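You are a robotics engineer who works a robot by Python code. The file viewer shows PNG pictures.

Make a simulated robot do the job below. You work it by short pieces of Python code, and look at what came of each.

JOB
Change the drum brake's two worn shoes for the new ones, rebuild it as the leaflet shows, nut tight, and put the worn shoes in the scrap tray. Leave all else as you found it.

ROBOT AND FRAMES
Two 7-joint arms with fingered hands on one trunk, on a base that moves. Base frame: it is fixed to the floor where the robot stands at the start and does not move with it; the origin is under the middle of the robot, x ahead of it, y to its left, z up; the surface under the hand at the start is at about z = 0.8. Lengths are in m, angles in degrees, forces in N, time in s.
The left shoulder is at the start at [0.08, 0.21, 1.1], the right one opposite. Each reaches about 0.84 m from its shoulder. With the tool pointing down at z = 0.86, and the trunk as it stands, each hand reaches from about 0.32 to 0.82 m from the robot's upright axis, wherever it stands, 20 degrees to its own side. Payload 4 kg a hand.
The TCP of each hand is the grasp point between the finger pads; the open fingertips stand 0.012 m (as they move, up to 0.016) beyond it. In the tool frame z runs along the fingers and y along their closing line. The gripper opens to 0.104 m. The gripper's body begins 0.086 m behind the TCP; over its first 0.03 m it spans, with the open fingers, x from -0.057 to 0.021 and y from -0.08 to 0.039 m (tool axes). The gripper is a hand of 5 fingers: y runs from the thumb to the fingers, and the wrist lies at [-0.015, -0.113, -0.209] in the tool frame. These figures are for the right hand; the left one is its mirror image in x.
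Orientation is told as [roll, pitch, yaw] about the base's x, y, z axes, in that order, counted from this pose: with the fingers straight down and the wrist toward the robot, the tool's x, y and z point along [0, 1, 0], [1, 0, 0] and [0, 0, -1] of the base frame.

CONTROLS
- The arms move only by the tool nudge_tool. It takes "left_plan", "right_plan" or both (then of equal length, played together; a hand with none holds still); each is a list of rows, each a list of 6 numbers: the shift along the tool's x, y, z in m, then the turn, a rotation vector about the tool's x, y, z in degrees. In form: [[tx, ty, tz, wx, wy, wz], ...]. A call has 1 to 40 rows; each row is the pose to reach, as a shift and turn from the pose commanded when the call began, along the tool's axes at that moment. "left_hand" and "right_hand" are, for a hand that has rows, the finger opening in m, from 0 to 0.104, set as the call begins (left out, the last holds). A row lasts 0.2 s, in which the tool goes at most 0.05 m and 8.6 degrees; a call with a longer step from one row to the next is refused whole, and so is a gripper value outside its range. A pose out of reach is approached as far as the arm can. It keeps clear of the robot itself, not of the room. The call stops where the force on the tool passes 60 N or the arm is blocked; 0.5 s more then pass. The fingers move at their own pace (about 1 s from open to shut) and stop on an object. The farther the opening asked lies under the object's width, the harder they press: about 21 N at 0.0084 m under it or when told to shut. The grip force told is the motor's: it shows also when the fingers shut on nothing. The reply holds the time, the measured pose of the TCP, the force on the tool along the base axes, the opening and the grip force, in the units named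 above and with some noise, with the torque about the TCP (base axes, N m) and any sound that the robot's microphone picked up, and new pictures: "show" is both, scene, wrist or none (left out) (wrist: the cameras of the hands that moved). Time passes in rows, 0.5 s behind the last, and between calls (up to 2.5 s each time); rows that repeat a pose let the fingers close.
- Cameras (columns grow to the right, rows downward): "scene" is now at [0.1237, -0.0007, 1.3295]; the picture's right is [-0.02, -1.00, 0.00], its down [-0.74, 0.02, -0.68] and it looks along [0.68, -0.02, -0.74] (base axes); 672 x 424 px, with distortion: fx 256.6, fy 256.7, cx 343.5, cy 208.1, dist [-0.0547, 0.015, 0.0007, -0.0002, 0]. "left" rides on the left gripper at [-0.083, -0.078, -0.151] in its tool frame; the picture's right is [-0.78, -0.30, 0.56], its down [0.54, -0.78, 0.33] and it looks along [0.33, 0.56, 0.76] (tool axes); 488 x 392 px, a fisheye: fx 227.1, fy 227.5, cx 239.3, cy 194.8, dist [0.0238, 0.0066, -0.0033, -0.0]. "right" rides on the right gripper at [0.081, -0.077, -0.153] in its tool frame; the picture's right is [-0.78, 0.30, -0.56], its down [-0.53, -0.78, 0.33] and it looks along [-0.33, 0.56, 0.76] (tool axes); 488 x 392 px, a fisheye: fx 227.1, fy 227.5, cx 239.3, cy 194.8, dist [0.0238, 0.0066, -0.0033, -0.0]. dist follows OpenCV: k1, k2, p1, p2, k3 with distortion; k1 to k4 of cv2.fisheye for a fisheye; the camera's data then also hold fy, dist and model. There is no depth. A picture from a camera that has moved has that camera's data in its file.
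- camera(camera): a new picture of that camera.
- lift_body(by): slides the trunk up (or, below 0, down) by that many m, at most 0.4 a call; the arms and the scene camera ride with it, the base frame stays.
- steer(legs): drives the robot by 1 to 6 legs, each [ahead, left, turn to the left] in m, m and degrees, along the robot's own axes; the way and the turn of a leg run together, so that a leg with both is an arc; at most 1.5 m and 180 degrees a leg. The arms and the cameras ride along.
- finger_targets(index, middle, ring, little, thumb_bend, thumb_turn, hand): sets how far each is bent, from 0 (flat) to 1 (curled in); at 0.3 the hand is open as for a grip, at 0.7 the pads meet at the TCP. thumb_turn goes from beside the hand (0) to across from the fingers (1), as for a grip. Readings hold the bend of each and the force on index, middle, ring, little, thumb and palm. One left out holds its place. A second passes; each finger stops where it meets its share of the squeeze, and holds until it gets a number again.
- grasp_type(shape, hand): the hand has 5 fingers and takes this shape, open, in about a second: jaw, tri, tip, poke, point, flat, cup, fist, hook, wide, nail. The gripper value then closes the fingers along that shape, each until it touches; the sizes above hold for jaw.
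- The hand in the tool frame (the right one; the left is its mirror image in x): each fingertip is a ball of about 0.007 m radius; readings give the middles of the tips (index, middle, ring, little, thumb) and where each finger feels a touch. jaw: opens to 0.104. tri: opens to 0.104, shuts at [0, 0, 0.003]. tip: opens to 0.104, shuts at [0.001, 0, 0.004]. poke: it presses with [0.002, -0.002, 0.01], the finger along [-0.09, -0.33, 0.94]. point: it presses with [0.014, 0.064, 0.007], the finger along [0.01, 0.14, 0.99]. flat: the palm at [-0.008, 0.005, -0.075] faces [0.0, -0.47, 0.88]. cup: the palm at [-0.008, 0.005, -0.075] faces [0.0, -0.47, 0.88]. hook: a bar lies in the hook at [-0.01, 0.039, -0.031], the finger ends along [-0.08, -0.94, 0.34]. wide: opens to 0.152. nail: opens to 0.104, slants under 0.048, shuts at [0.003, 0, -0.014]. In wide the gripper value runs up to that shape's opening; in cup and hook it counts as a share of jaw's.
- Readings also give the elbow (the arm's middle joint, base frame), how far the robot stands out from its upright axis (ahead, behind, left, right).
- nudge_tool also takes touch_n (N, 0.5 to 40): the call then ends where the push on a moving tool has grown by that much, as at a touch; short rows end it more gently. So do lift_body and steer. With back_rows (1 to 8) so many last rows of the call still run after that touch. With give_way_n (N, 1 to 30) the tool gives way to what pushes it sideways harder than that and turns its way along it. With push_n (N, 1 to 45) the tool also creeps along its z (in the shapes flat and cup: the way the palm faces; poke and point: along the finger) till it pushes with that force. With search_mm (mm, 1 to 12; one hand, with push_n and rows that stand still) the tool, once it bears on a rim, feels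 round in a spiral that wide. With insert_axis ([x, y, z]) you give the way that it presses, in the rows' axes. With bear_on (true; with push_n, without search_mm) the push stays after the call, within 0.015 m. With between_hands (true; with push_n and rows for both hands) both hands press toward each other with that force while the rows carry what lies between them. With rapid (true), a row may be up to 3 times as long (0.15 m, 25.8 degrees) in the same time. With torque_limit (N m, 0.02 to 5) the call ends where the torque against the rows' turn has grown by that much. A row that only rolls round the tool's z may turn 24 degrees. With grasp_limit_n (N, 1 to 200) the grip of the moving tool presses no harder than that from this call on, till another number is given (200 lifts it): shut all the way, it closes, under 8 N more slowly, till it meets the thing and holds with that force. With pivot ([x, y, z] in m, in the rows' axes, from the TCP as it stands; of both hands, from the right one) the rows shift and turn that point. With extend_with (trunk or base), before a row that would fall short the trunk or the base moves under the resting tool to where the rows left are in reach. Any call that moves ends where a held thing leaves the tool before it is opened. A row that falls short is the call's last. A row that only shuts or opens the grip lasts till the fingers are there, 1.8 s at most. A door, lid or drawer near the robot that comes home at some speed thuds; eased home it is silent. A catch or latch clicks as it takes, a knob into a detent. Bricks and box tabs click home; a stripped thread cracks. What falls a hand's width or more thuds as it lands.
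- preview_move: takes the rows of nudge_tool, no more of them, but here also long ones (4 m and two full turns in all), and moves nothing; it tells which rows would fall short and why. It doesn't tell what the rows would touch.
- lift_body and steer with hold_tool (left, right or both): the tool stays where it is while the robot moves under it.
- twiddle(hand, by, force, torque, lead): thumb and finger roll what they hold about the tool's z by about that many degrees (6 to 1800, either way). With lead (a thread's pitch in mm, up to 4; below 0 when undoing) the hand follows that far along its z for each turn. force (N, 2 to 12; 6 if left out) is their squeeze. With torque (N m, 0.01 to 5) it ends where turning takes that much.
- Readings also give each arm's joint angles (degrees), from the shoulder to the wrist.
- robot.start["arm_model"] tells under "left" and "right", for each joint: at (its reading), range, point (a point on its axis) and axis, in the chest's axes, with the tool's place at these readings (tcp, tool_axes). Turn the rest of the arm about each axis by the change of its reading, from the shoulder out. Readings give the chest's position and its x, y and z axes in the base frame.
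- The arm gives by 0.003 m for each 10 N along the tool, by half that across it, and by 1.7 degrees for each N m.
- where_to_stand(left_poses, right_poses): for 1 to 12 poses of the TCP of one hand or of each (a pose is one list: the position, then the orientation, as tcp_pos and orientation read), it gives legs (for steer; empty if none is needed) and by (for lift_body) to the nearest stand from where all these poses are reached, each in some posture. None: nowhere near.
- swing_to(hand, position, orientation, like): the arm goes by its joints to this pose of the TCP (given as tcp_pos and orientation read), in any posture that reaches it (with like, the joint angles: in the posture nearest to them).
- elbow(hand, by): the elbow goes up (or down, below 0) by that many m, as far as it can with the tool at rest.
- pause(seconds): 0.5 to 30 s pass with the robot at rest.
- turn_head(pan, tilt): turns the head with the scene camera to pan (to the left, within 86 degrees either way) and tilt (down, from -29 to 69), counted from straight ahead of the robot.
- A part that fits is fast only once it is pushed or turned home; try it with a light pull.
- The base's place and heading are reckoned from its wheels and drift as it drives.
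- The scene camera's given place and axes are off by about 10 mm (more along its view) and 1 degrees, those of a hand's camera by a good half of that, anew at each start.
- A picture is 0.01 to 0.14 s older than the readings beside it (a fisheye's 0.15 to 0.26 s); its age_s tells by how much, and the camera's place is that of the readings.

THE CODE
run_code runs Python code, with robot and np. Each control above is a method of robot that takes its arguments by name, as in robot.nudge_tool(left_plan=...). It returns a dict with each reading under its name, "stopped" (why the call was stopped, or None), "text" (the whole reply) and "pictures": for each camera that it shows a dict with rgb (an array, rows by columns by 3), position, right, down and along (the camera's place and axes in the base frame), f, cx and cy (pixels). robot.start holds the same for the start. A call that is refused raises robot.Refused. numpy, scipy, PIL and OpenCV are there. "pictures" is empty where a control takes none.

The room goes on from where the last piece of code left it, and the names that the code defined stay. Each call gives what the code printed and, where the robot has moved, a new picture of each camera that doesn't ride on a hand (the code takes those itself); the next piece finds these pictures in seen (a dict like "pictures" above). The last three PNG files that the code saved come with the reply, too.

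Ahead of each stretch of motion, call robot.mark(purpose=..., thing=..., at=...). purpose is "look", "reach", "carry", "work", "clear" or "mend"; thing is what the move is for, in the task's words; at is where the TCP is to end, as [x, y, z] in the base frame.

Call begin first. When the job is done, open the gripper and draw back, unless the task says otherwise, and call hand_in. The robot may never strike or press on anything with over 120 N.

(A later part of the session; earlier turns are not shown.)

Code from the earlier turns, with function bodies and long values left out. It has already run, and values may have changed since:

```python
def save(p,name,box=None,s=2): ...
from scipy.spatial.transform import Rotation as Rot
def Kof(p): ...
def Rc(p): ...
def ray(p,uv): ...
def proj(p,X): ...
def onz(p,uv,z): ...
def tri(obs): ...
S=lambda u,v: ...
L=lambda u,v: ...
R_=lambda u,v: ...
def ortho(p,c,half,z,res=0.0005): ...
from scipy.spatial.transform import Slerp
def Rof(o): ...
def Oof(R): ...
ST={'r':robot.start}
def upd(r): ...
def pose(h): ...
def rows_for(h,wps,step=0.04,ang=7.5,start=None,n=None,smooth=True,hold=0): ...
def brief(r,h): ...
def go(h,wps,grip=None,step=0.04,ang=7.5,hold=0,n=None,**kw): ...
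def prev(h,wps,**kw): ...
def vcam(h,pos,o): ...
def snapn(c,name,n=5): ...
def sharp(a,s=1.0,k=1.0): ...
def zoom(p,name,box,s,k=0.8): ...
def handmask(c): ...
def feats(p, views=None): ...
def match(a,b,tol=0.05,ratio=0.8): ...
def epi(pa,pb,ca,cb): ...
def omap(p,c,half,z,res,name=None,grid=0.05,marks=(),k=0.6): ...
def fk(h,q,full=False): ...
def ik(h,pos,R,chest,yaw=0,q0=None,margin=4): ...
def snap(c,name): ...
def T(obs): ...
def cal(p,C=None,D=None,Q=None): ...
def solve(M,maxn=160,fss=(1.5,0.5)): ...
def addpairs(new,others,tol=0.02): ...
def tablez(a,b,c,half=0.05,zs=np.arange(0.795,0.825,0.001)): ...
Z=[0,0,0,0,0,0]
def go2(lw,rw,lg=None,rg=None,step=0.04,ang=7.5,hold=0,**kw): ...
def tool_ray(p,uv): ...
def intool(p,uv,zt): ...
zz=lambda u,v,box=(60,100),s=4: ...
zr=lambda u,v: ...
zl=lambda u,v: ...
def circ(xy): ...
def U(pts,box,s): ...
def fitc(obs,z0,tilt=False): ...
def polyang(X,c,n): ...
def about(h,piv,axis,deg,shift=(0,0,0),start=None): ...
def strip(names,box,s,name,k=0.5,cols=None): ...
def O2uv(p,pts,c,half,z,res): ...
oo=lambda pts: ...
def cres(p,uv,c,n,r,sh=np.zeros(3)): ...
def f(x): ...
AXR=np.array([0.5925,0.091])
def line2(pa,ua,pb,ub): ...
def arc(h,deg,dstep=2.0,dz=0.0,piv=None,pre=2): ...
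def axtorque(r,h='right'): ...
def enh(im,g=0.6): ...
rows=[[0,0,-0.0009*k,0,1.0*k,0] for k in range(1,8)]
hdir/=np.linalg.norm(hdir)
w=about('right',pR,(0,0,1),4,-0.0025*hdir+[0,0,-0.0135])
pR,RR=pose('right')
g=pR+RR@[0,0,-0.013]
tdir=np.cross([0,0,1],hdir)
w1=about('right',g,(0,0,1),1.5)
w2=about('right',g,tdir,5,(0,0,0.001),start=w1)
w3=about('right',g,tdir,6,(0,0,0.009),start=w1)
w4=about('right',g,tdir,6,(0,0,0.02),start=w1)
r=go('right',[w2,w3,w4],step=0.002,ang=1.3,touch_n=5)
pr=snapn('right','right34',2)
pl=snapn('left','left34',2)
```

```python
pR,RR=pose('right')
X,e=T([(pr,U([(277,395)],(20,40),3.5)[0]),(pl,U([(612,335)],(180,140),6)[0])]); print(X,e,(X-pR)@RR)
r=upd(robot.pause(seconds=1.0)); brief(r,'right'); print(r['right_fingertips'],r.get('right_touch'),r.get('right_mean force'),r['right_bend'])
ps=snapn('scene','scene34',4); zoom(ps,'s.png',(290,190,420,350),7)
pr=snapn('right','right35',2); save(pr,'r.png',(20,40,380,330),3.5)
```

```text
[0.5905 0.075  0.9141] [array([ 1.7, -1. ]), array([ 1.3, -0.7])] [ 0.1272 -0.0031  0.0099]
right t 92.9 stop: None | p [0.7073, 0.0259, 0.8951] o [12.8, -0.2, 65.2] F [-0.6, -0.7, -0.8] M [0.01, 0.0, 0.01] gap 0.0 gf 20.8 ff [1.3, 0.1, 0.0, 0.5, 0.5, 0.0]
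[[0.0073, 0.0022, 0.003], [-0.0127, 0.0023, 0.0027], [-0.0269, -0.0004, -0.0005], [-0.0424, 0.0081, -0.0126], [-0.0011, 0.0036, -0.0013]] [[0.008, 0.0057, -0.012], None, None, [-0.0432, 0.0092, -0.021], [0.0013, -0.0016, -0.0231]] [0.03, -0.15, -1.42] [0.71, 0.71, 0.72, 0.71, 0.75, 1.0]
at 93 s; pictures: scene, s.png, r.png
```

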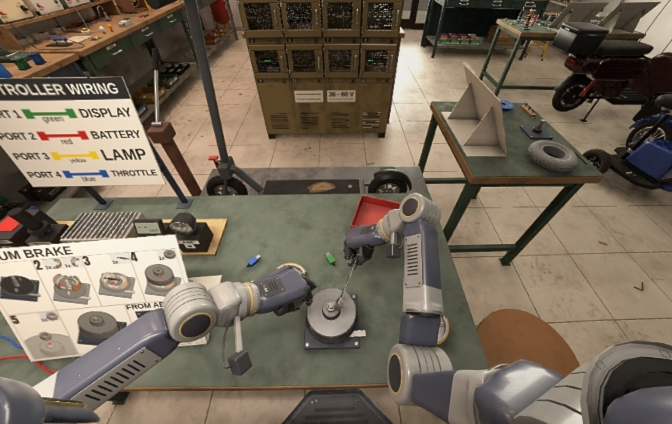

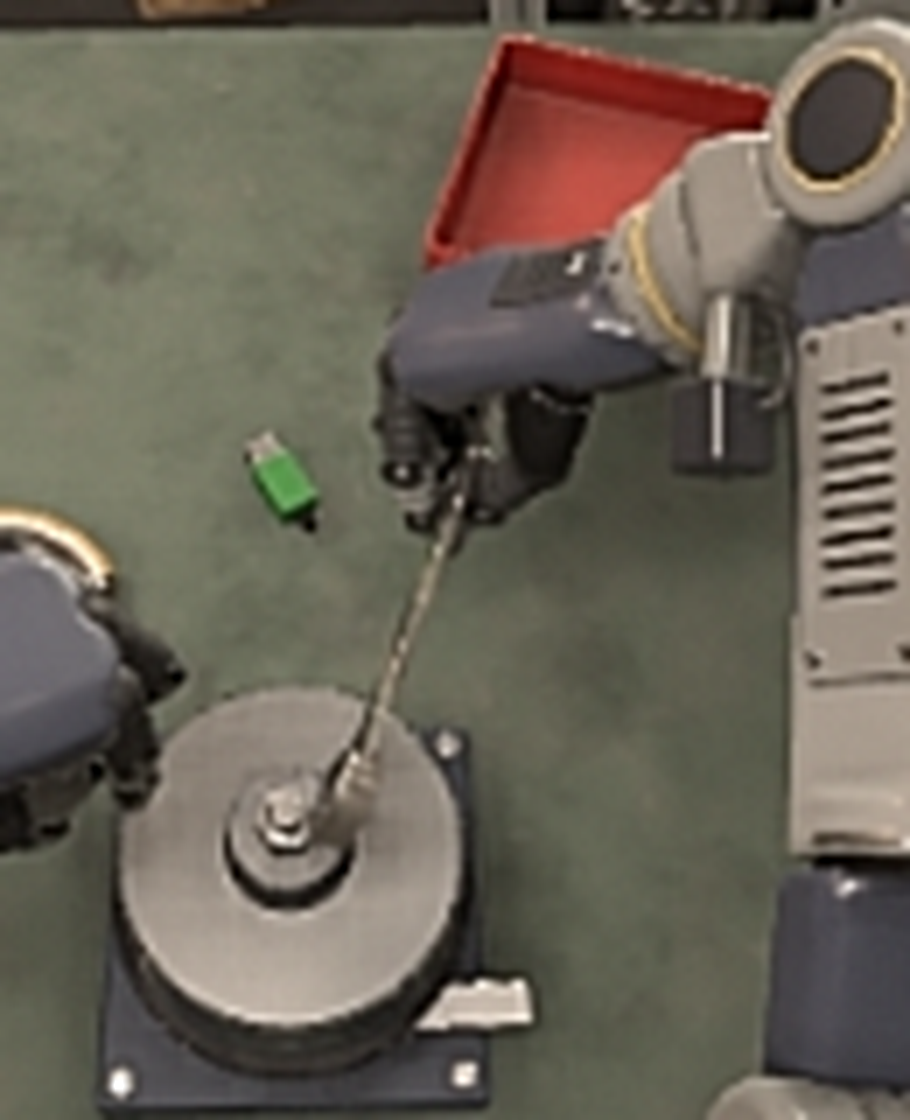

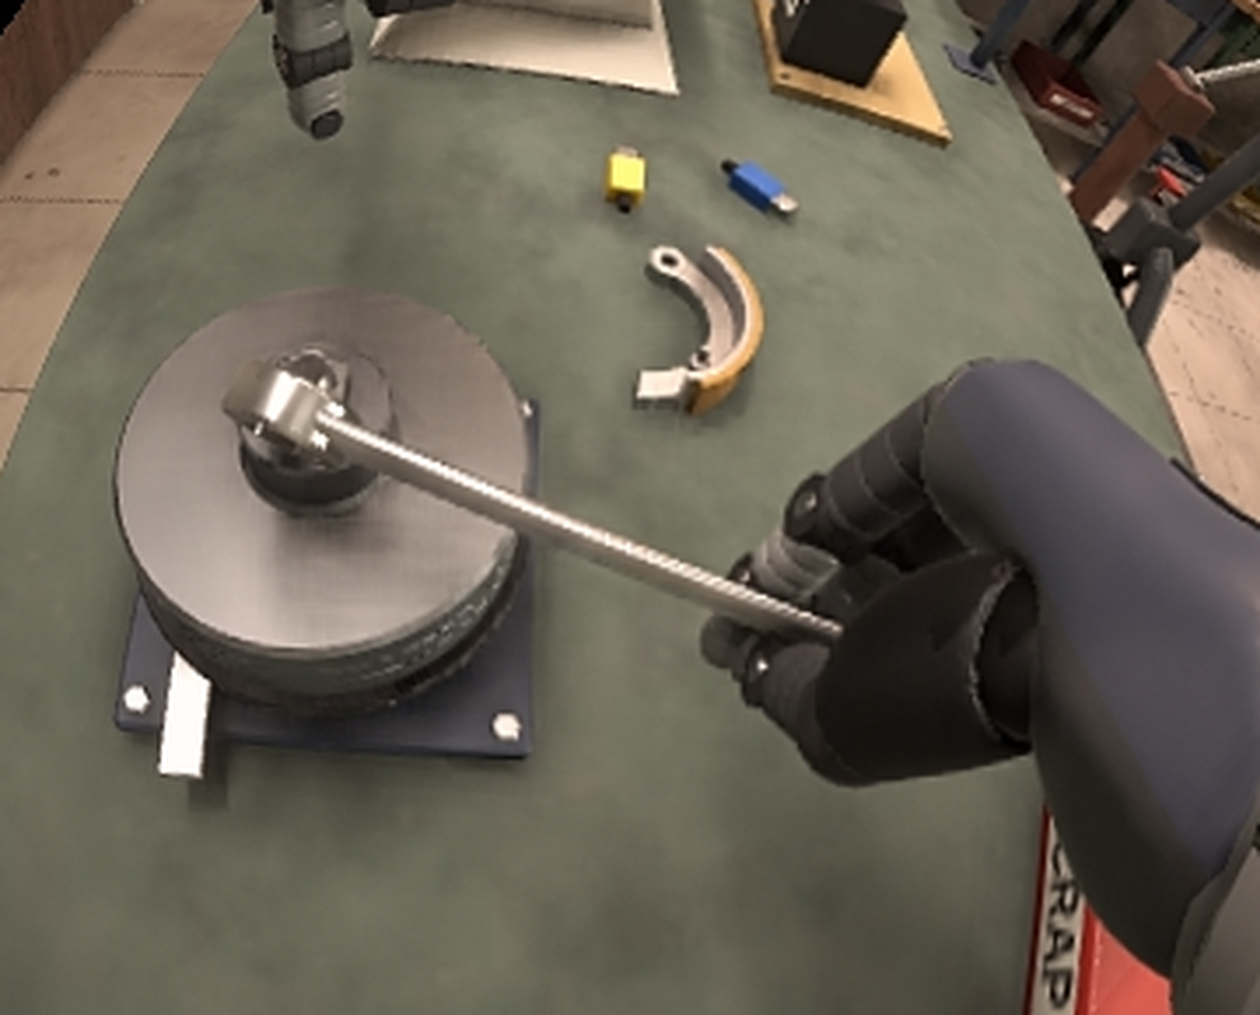

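```python
def rows_for(h,wps,step=0.04,ang=7.5,start=None,n=None,smooth=False,hold=0):
    p0,Ra=start or pose(h)
    ps=[p0]+[np.array(w[0],float) for w in wps]; Rs=[Ra]+[w[1] if np.ndim(w[1])==2 else Rof(w[1]) for w in wps]
    d=[max(np.linalg.norm(ps[i+1]-ps[i])/step,np.degrees(Rot.from_matrix(Rs[i].T@Rs[i+1]).magnitude())/ang,1e-3) for i in range(len(wps))]
    Tt=np.r_[0,np.cumsum(d)]; N=n or max(1,int(np.ceil(Tt[-1])))
    if smooth:
        N=N+3; v=np.minimum(1,np.minimum(np.arange(1,N+1),np.arange(N,0,-1))/4.); fr=np.cumsum(v)/v.sum()
    else: fr=np.arange(1,N+1)/N
    sl=Slerp(Tt,Rot.from_matrix(np.array(Rs))); rows=[]
    for f_ in fr:
        t=min(Tt[-1]*f_,Tt[-1]); p=np.array([np.interp(t,Tt,[q[j] for q in ps]) for j in range(3)])
        rows.append(list(Ra.T@(p-p0))+list(np.degrees(Rot.from_matrix(Ra.T@sl(t).as_matrix()).as_rotvec())))
    rows+= [rows[-1]]*hold
    return [[float(x) for x in r] for r in rows]
def go(h,wps,grip=None,step=0.04,ang=7.5,hold=0,n=None,smooth=False,**kw):
    a={h+'_plan':rows_for(h,wps,step,ang,hold=hold,n=n,smooth=smooth)}
    if grip is not None: a[h+'_hand']=grip
    r=upd(robot.nudge_tool(**a,**kw)); brief(r,h); return r
robot.mark(purpose='carry',thing='spanner (park on table)',at=[0.74,-0.125,0.815])
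r=go('right',[((0.712,0.0,0.899),(13,-1,60)),((0.735,-0.11,0.89),(13,-5,28)),((0.74,-0.125,0.828),(12,-7,22))],step=0.014,ang=3.5,smooth=True); print(r.get('right_touch'))
pr=snapn('right','right36',2); save(pr,'r.png',(20,40,380,330),3.5)
```

```text
right t 97.2 stop: None | p [0.7391, -0.1272, 0.8305] o [12.2, -7.0, 22.0] F [0.1, -0.1, -1.5] M [0.0, 0.04, -0.02] gap 0.0 gf 21.0 ff [4.5, 0.1, 0.0, 0.2, 3.1, 0.6]
    right joints allow a turn about the tool's z of: [220.0, -140.0]
[[0.0081, 0.0062, -0.0128], None, None, None, [0.0019, 0.0003, -0.022]]
at 97 s; pictures: scene, r.png
```

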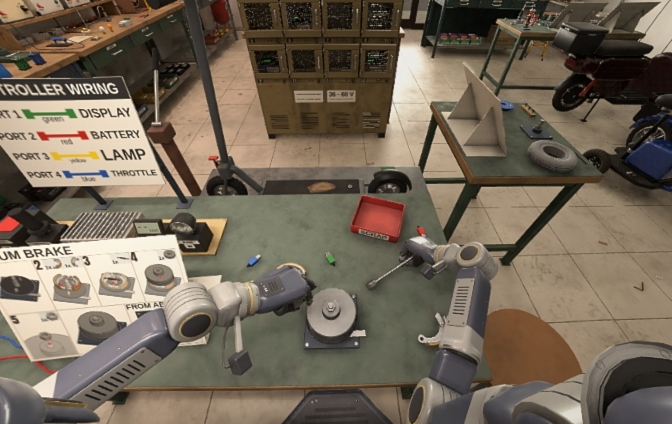

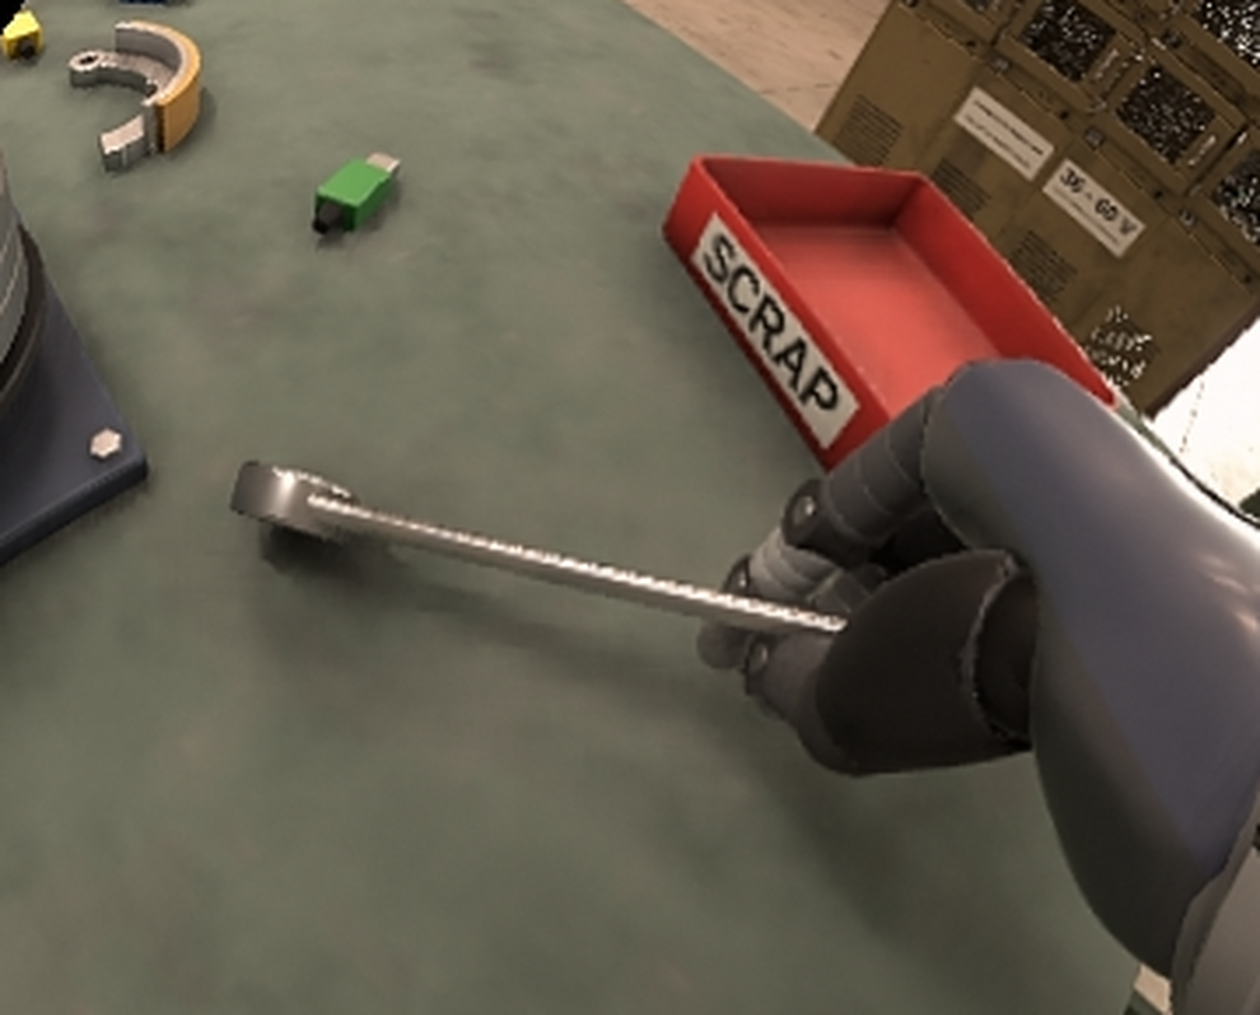

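```python
r=go('right',[((0.739,-0.127,0.808),(4,-5,22))],step=0.003,ang=1.5,touch_n=4); print(r.get('right_touch'))
robot.mark(purpose='clear',thing='spanner',at=[0.739,-0.127,0.85])
r=upd(robot.nudge_tool(right_plan=[[0,0,-0.0015,0,0,0]]*3,right_hand=0.014)); brief(r,'right'); print(r.get('right_touch'))
r=upd(robot.nudge_tool(right_plan=[Z]*3,right_hand=0.05)); brief(r,'right'); print(r.get('right_touch'))
pr=snapn('right','right37',2); save(pr,'r.png',(20,40,380,330),3.5)
```

```text
right t 99.5 stop: stopped in row 8 (right hand): the force on the tool changed by as much as was asked; the commanded pose now lies on the row's line, as far along as the tool got | p [0.7397, -0.1279, 0.8109] o [4.8, -5.2, 21.8] F [0.1, -1.0, 0.0] M [-0.01, 0.01, 0.0] gap 0.0 gf 20.5 ff [5.5, 0.1, 0.1, 0.8, 2.4, 0.0]
    right joints allow a turn about the tool's z of: [210.0, -140.0] / stopped in row 8 (right hand): the force on the tool changed by as much as was asked; the commanded pose now lies on the row's line, as far along as the tool got
[[0.0069, 0.0057, -0.0157], None, None, [-0.0473, 0.0128, -0.0293], [0.0016, 0.0022, -0.0209]]
right t 100.6 stop: None | p [0.7382, -0.1268, 0.8118] o [5.1, -5.3, 21.9] F [-0.2, -0.4, -1.7] M [-0.01, 0.0, 0.0] gap 0.009 gf 0.1 ff [0.1, 0.0, 0.0, 0.3, 0.4, 0.1]
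    right joints allow a turn about the tool's z of: [210.0, -140.0]
[None, None, None, None, [0.0006, -0.0009, -0.0268]]
right t 103.1 stop: None | p [0.7412, -0.1268, 0.8146] o [4.9, -5.5, 21.9] F [0.7, 0.5, -0.4] M [-0.04, -0.02, 0.03] gap 0.0499 gf 0.0 ff [0.1, 0.0, 0.1, 0.0, 0.0, 0.0]
    right joints allow a turn about the tool's z of: [210.0, -140.0]
None
at 103 s; pictures: scene, r.png
```

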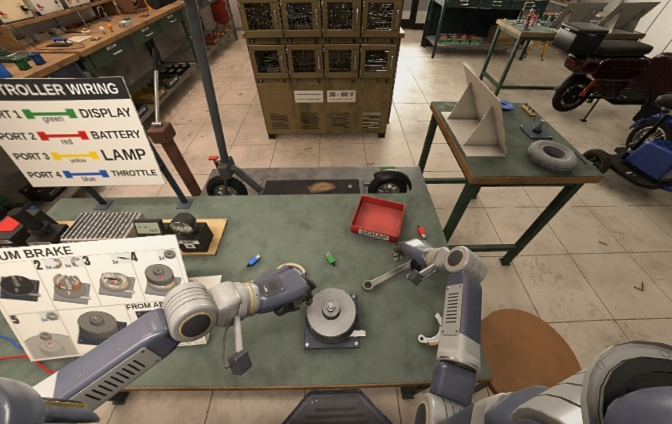

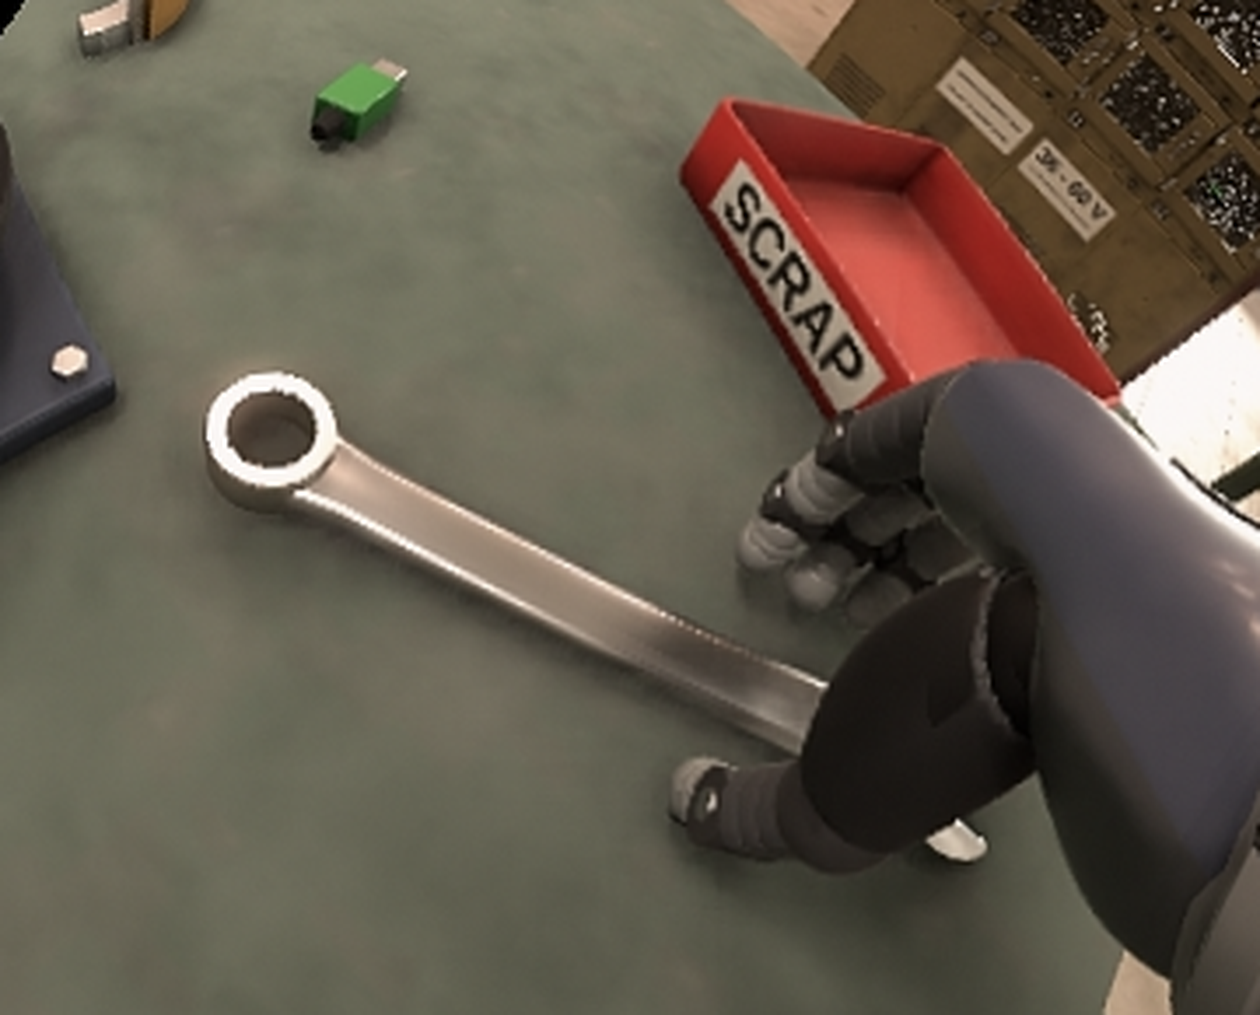

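```python
def go2(lw,rw,lg=None,rg=None,step=0.04,ang=7.5,hold=0,smooth=False,**kw):
    n=max(len(rows_for('left',lw,step,ang)),len(rows_for('right',rw,step,ang)))
    a=dict(left_plan=rows_for('left',lw,step,ang,n=n,hold=hold,smooth=smooth),right_plan=rows_for('right',rw,step,ang,n=n,hold=hold,smooth=smooth))
    if lg is not None: a['left_hand']=lg
    if rg is not None: a['right_hand']=rg
    r=upd(robot.nudge_tool(**a,**kw)); brief(r,'left'); brief(r,'right'); return r
AXL=np.array([0.5948,0.0902])
robot.mark(purpose='reach',thing='nut',at=[0.595,0.090,0.90])
r=upd(robot.grasp_type(shape='tip',hand='left'))
r=go2([((0.595,0.115,0.945),(0,-6,-57)),(np.r_[AXL,0.922],(0,0,-55))],[((0.735,-0.125,0.87),(0,0,22)),((0.675,-0.06,0.91),(0,0,30))],lg=0.032,step=0.03,hold=2)
print(r['left_fingertips'])
pr=snapn('right','right38',3); pl=snapn('left','left38',3); save(pr,'r.png',(20,20,260,240),5); save(pl,'l.png',(180,140,340,300),6)
```

```text
left t 107.2 stop: None | p [0.5964, 0.0884, 0.9224] o [-0.1, 0.0, -55.3] F [0.3, -0.7, -0.2] M [-0.01, 0.01, 0.01] gap 0.0335 gf 0.0 ff [0.0, 0.0, 0.0, 0.1, 0.0, 0.1]
    left joints allow a turn about the tool's z of: [210.0, -80.0] / right joints allow a turn about the tool's z of: [230.0, -50.0]
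right t 107.2 stop: None | p [0.6727, -0.0619, 0.9081] o [0.3, 0.0, 29.8] F [-0.1, 0.1, -0.5] M [0.01, 0.0, -0.02] gap 0.0499 gf 0.0 ff [0.1, 0.0, 0.0, 0.0, 0.1, 0.0]
    left joints allow a turn about the tool's z of: [210.0, -80.0] / right joints allow a turn about the tool's z of: [230.0, -50.0]
[[0.0, 0.0229, 0.0037], [0.0089, -0.0042, -0.0474], [0.0246, -0.0067, -0.0558], [0.0353, -0.0077, -0.0616], [0.0008, -0.0244, 0.0029]]
at 107 s; pictures: scene, r.png, l.png
```

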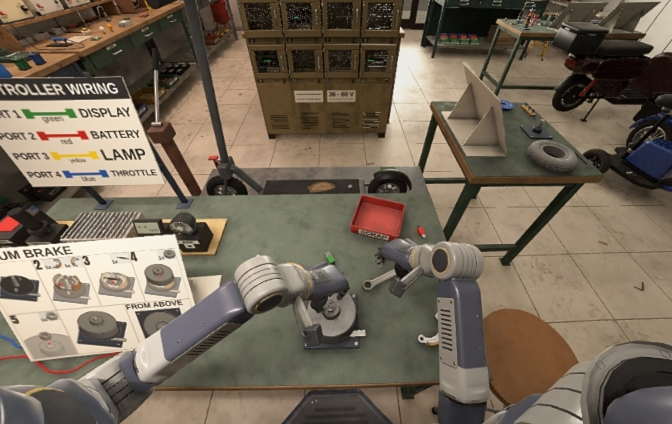

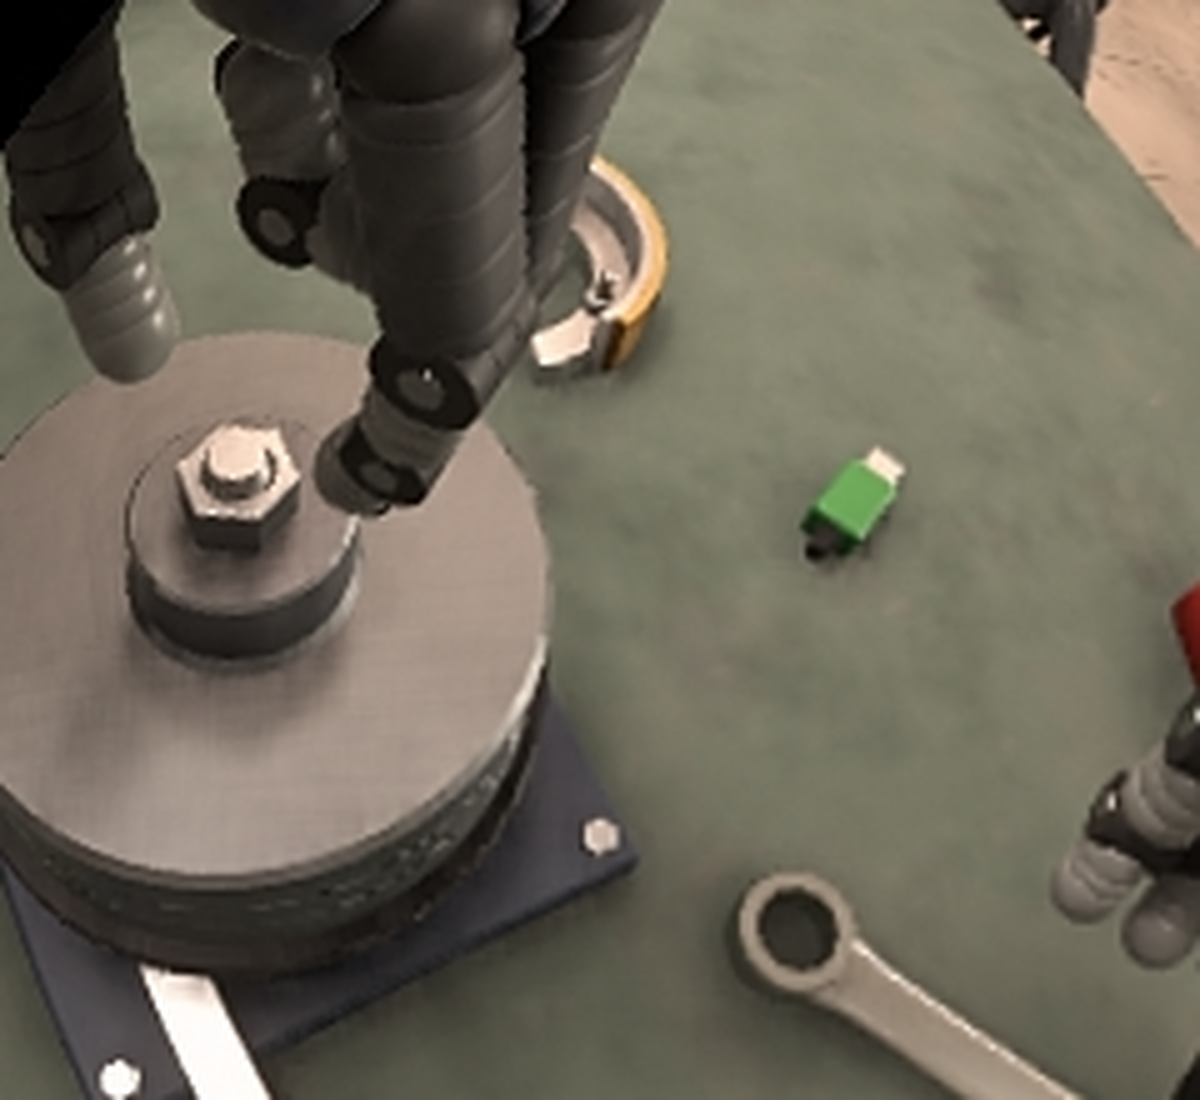

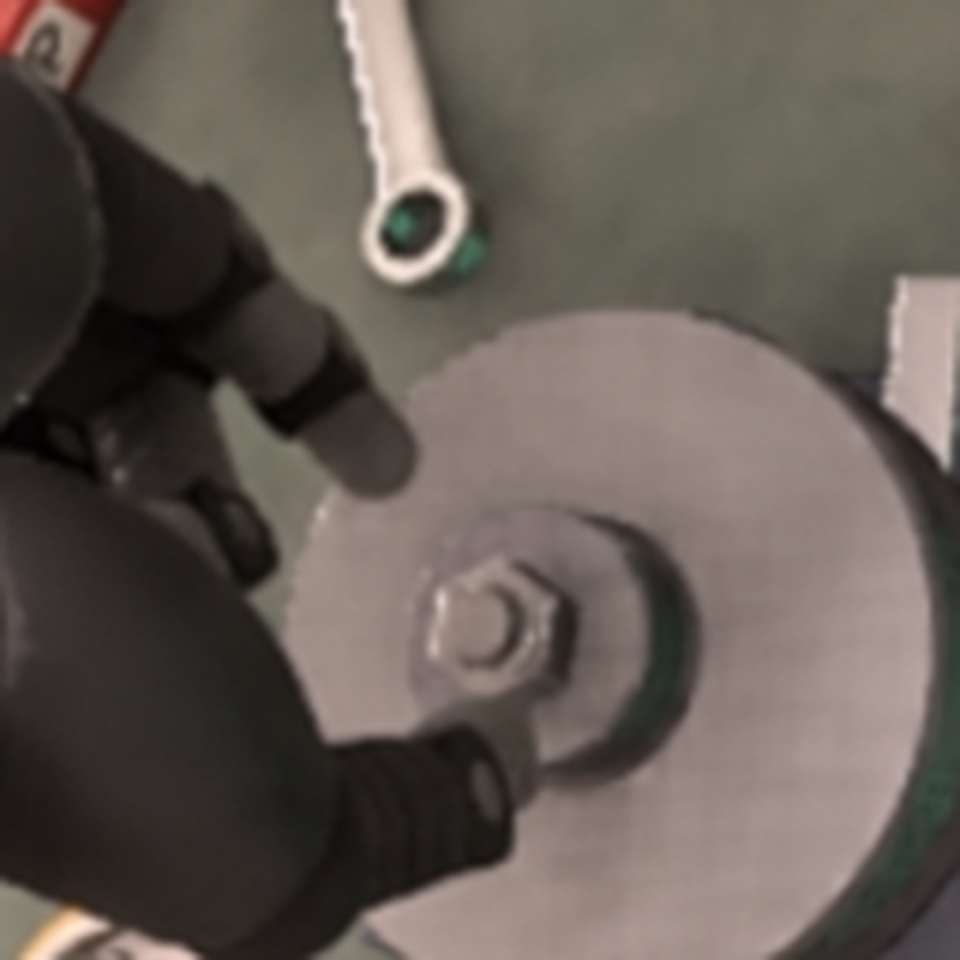

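```python
pL,RL=pose('left'); A=lambda q:U([q],(20,20),5)[0]; B=lambda q:U([q],(180,140),6)[0]
ax,e=T([(pr,A((234,449))),(pl,B((474,625)))]); print('axle',ax,e,onz(cal(pl),B((474,625)),0.901),onz(cal(pr),A((234,449)),0.901))
ti,e1=T([(pr,A((354,473))),(pl,B((374,456)))]); tt,e2=T([(pr,A((133,337))),(pl,B((490,742)))]); ft=np.array(ST['r']['left_fingertips'])
print(ti,pL+RL@ft[0],e1); print(tt,pL+RL@ft[4],e2); print('mid',(ti+tt)/2)
X=onz(cal(pr),U([(176,468),(193,512),(261,521),(301,478),(281,430)],(20,20),5),0.897); c=circ(X); print(c,polyang(X,c[0],6))
```

```text
axle [0.5918 0.0915 0.9038] [array([ 0.4, -0.5]), array([ 0.6, -0.1])] [0.5939 0.0914 0.901 ] [0.5919 0.0933 0.901 ]
[0.6054 0.0707 0.9162] [0.6094 0.0696 0.9187] [array([ 0.7, -0.9]), array([ 1. , -0.2])]
[0.5786 0.1074 0.918 ] [0.5832 0.1089 0.9195] [array([-0.3,  0.3]), array([-0.4,  0.1])]
mid [0.592  0.0891 0.9171]
(array([0.5922, 0.0917]), np.float64(0.011007314828965956), np.float64(0.00011511618932284444)) -28.781719267942496
at 107 s; pictures: none, as the robot has not moved
```

```python
r=go('left',[(pL+[-0.0008,0.0024,-0.008],(0,0,-58)),(np.r_[pL[:2]+[-0.0008,0.0024],0.8998],(0,0,-58))],grip=0.027,step=0.005,hold=1,touch_n=3)
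r=upd(robot.nudge_tool(left_plan=[Z]*5,left_hand=0.0,grasp_limit_n=6)); brief(r,'left'); print(r['left_fingertips'],r.get('left_touch'))
pr=snapn('right','right39',2); pl=snapn('left','left39',2); save(pr,'r.png',(20,50,140,170),7); save(pl,'l.png',(180,140,340,300),5)
```

```text
left t 109.0 stop: stopped in row 6 (left hand): the force on the tool changed by as much as was asked; the commanded pose now lies on the row's line, as far along as the tool got | p [0.5958, 0.0916, 0.8996] o [-0.1, 0.0, -57.7] F [0.7, -0.4, 1.5] M [-0.01, -0.04, -0.01] gap 0.0267 gf 0.2 ff [1.2, 0.0, 0.1, 0.0, 0.3, 0.0]
    left joints allow a turn about the tool's z of: [200.0, -210.0] / stopped in row 6 (left hand): the force on the tool changed by as much as was asked; the commanded pose now lies on the row's line, as far along as the tool got
left t 110.5 stop: None | p [0.5957, 0.0912, 0.9001] o [-0.2, -0.1, -57.7] F [0.6, 0.0, 1.3] M [-0.06, 0.0, -0.03] gap 0.0211 gf 6.0 ff [7.0, 0.0, 0.0, 0.0, 5.4, 0.0]
    left joints allow a turn about the tool's z of: [200.0, -210.0]
[[0.0009, 0.0186, 0.0042], [0.0084, -0.0045, -0.0548], [0.0258, -0.0078, -0.0622], [0.036, -0.0083, -0.068], [0.0001, -0.0184, 0.0035]] [[0.0006, 0.0195, 0.0117], None, None, None, [0.002, -0.0198, 0.0115]]
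at 110 s; pictures: scene, r.png, l.png
```

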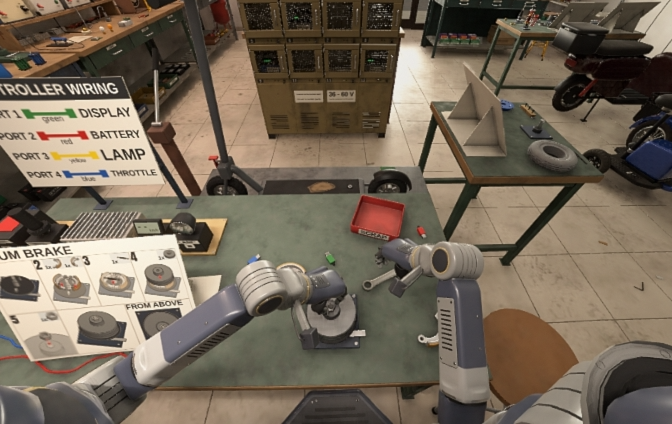

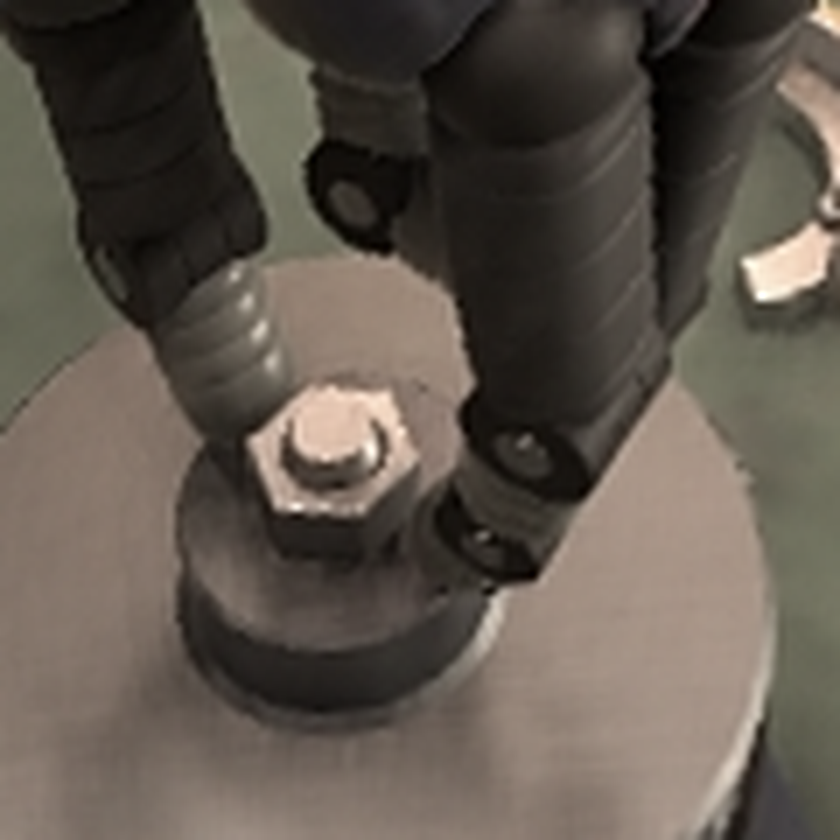

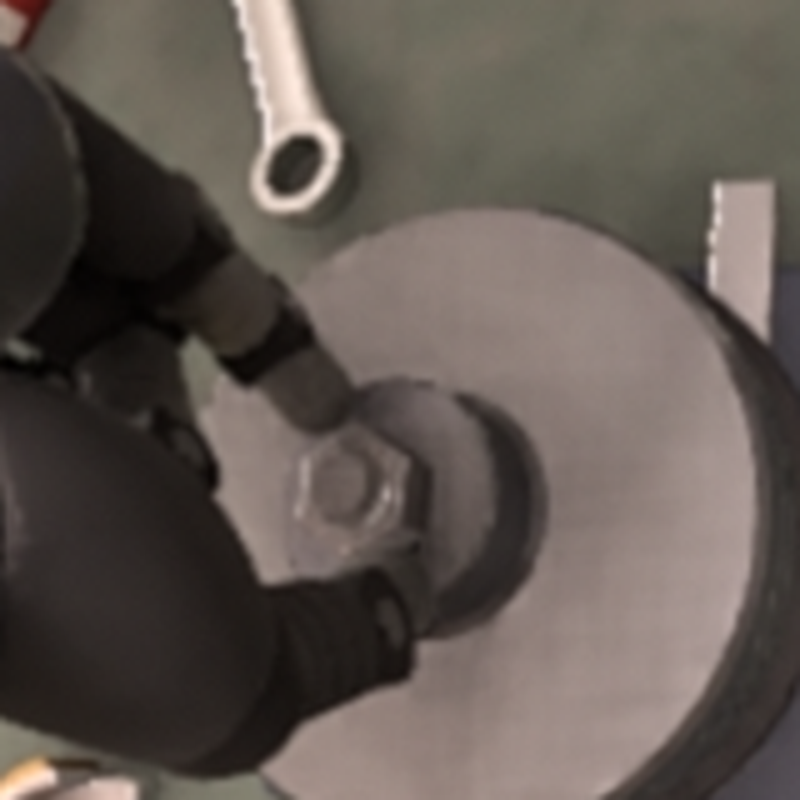

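```python
r=upd(robot.nudge_tool(left_plan=[[0,0,0,0,0,0],[0,0,-0.0013,0,0,0]],left_hand=0.026,grasp_limit_n=200)); brief(r,'left')
robot.mark(purpose='work',thing='nut (unscrew)',at=[0.5957,0.0912,0.915])
r=upd(robot.twiddle(hand='left',by=-720,lead=-1.75,force=5)); brief(r,'left'); print(r['left_fingertips'],r.get('left_touch'))
pr=snapn('right','right40',2); pl=snapn('left','left40',2); save(pr,'r.png',(20,50,140,170),7); save(pl,'l.png',(180,140,340,300),5)
```

```text
left t 111.8 stop: None | p [0.5957, 0.0924, 0.9004] o [-0.2, 0.0, -57.7] F [0.3, -0.9, -0.2] M [-0.04, 0.01, 0.01] gap 0.028 gf 2.7 ff [0.6, 0.0, 0.0, 0.0, 0.1, 0.1]
    left joints allow a turn about the tool's z of: [200.0, -210.0]
left t 113.7 stop: the grip shut on nothing | p [0.5954, 0.0934, 0.9019] o [-0.2, 0.1, -57.7] F [-2.0, 3.2, -0.1] M [0.05, 0.02, -0.02] gap 0.0216 gf 4.7 ff [0.8, 0.0, 0.0, 0.1, 3.8, 0.0]
    fingers rolled: 0.0 / strokes: 0 / stopped: the grip shut on nothing
[[-0.0011, 0.0169, 0.0032], [0.009, -0.0037, -0.0571], [0.0253, -0.0058, -0.0632], [0.0357, -0.0063, -0.0692], [0.0, -0.0158, 0.003]] [[-0.0017, 0.0127, 0.0053], None, None, None, [0.0004, -0.0187, 0.0119]]
at 114 s; pictures: scene, r.png, l.png
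```

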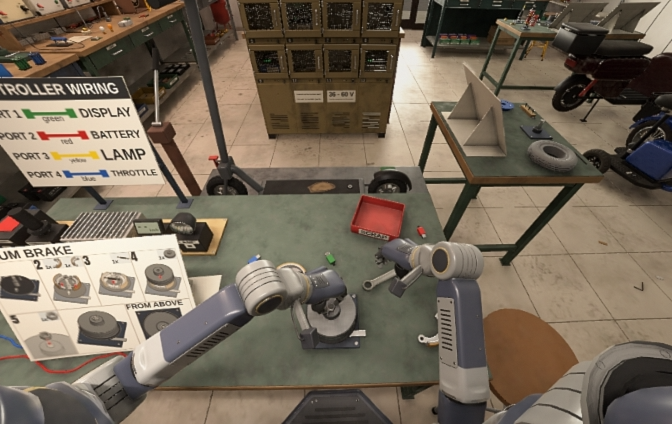

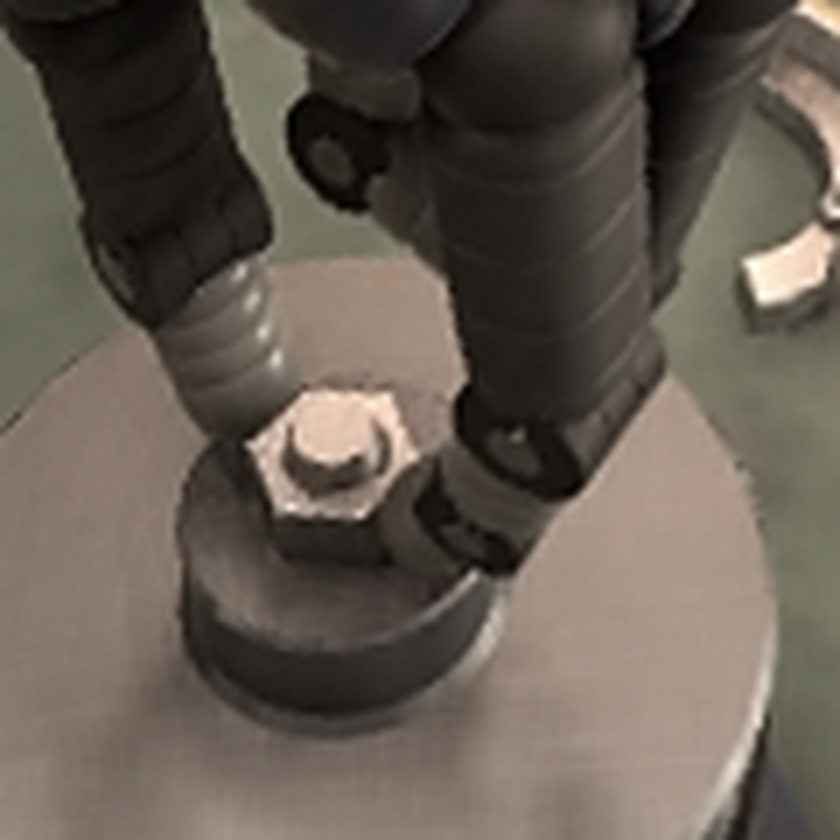

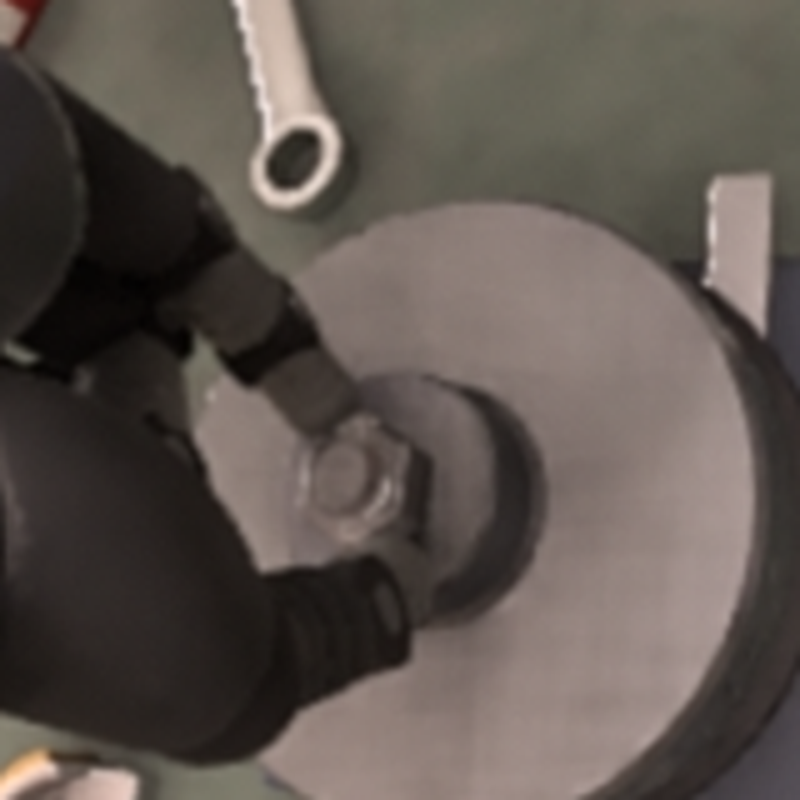

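```python
r=upd(robot.nudge_tool(left_plan=[[0,0.0006,-0.0008,0,0,0],[0,0.0012,-0.0015,0,0,0],[0,0.0012,-0.0015,0,0,0]])); brief(r,'left'); print(r['left_fingertips'],r.get('left_touch'))
t=r.get('left_touch')
if t and t[4] and t[4][2]<0.009 and t[0]:
    r=upd(robot.twiddle(hand='left',by=-720,lead=-1.75,force=5)); brief(r,'left'); print(r['left_fingertips'],r.get('left_touch'))
pr=snapn('right','right40',2); pl=snapn('left','left40',2); save(pr,'r.png',(20,50,140,170),7); save(pl,'l.png',(180,140,340,300),5)
```

```text
left t 114.7 stop: stopped in row 3 (left hand): the held thing left the tool; the commanded pose is now the measured one | p [0.595, 0.0939, 0.9015] o [-0.2, 0.5, -57.6] F [-0.7, 1.1, 1.1] M [0.13, 0.07, 0.05] gap 0.0192 gf 20.8 ff [16.6, 0.0, 0.0, 0.0, 16.2, 0.1]
    left joints allow a turn about the tool's z of: [200.0, -210.0] / stopped in row 3 (left hand): the held thing left the tool; the commanded pose is now the measured one
[[0.0001, 0.0161, 0.0027], [0.0089, -0.002, -0.0581], [0.0249, -0.0042, -0.065], [0.0368, -0.004, -0.0703], [0.0004, -0.0149, 0.0021]] [[-0.0015, 0.0122, 0.0027], None, None, None, [-0.0003, -0.018, 0.0112]]
at 115 s; pictures: scene, r.png, l.png
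```

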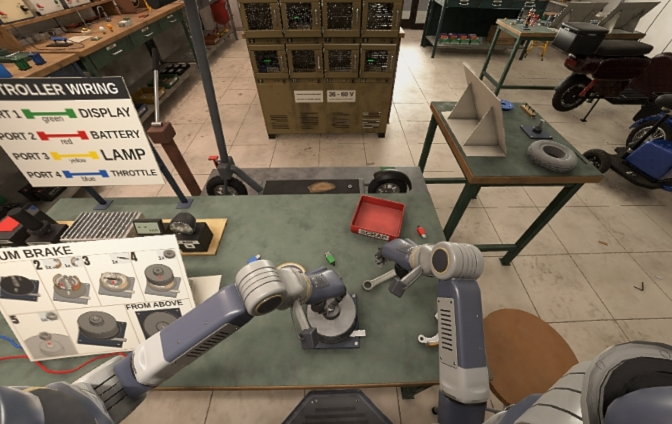

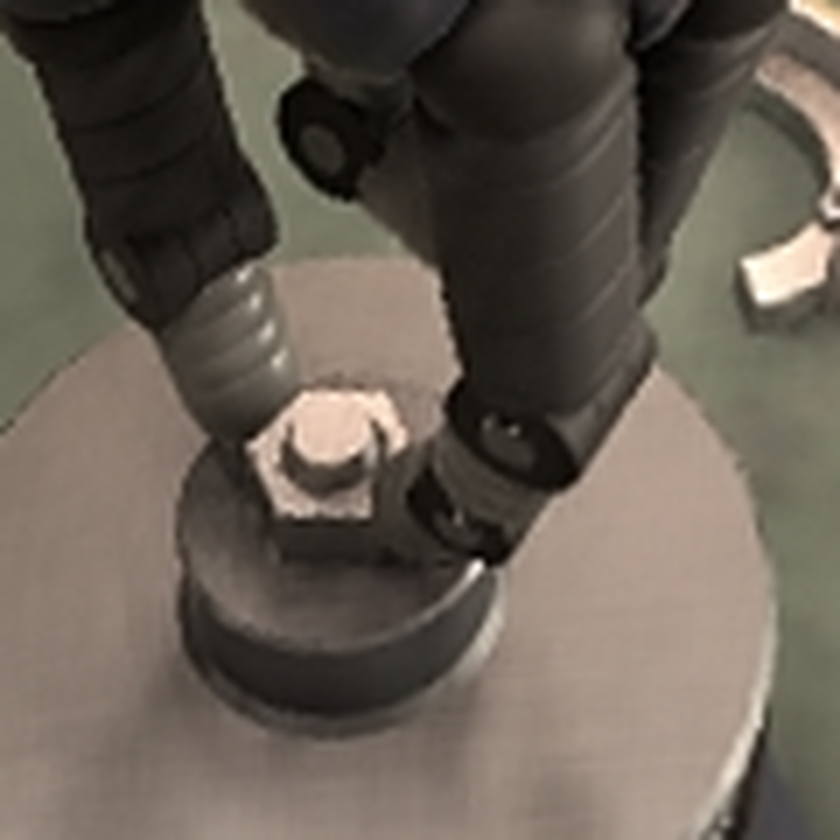

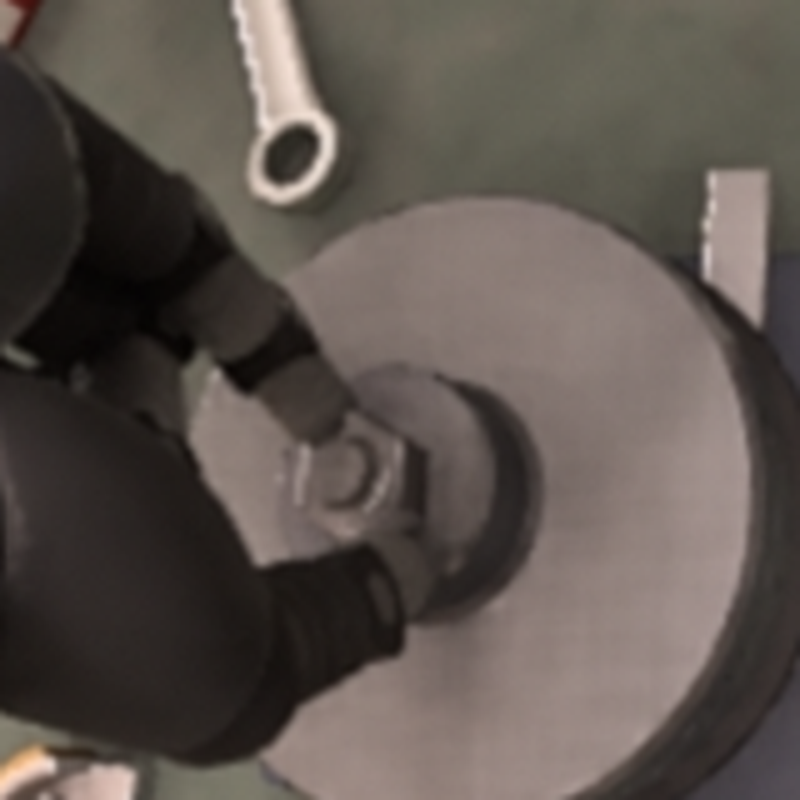

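```python
robot.mark(purpose='mend',thing='nut',at=[0.5962,0.0915,0.9035])
r=upd(robot.nudge_tool(left_plan=[Z],left_hand=0.027,grasp_limit_n=5)); brief(r,'left')
r=go('left',[((0.5962,0.0915,0.9035),(0,0,-58))],hold=1)
r=upd(robot.nudge_tool(left_plan=[Z]*5,left_hand=0.0,grasp_limit_n=5)); brief(r,'left'); print(r['left_fingertips'],r.get('left_touch'))
pr=snapn('right','right40',2); save(pr,'r.png',(20,50,140,170),7)
```

```text
left t 115.5 stop: None | p [0.5951, 0.0939, 0.9015] o [-0.2, 0.3, -57.6] F [0.5, 0.8, 1.3] M [0.01, -0.01, 0.03] gap 0.0261 gf 0.1 ff [0.7, 0.0, 0.1, 0.0, 0.0, 0.0]
    left joints allow a turn about the tool's z of: [200.0, -210.0]
left t 116.4 stop: None | p [0.5963, 0.0913, 0.9041] o [0.2, 0.1, -58.2] F [0.1, -0.1, 0.4] M [-0.01, 0.0, -0.01] gap 0.0262 gf 0.0 ff [0.1, 0.0, 0.0, 0.0, 0.1, 0.0]
    left joints allow a turn about the tool's z of: [200.0, -210.0]
left t 118.1 stop: None | p [0.5962, 0.0914, 0.9042] o [0.2, 0.2, -58.1] F [-0.5, 1.1, 0.3] M [0.05, -0.01, -0.01] gap 0.0124 gf 4.4 ff [4.9, 0.1, 0.1, 0.1, 5.7, 0.0]
    left joints allow a turn about the tool's z of: [200.0, -210.0]
[[0.0001, 0.0133, 0.0038], [0.0082, -0.0027, -0.0548], [0.025, -0.0078, -0.0632], [0.0359, -0.0082, -0.0672], [-0.0004, -0.0154, 0.0034]] [[-0.0007, 0.0084, 0.0048], None, None, None, [-0.0006, -0.0115, 0.0039]]
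at 118 s; pictures: scene, r.png
```

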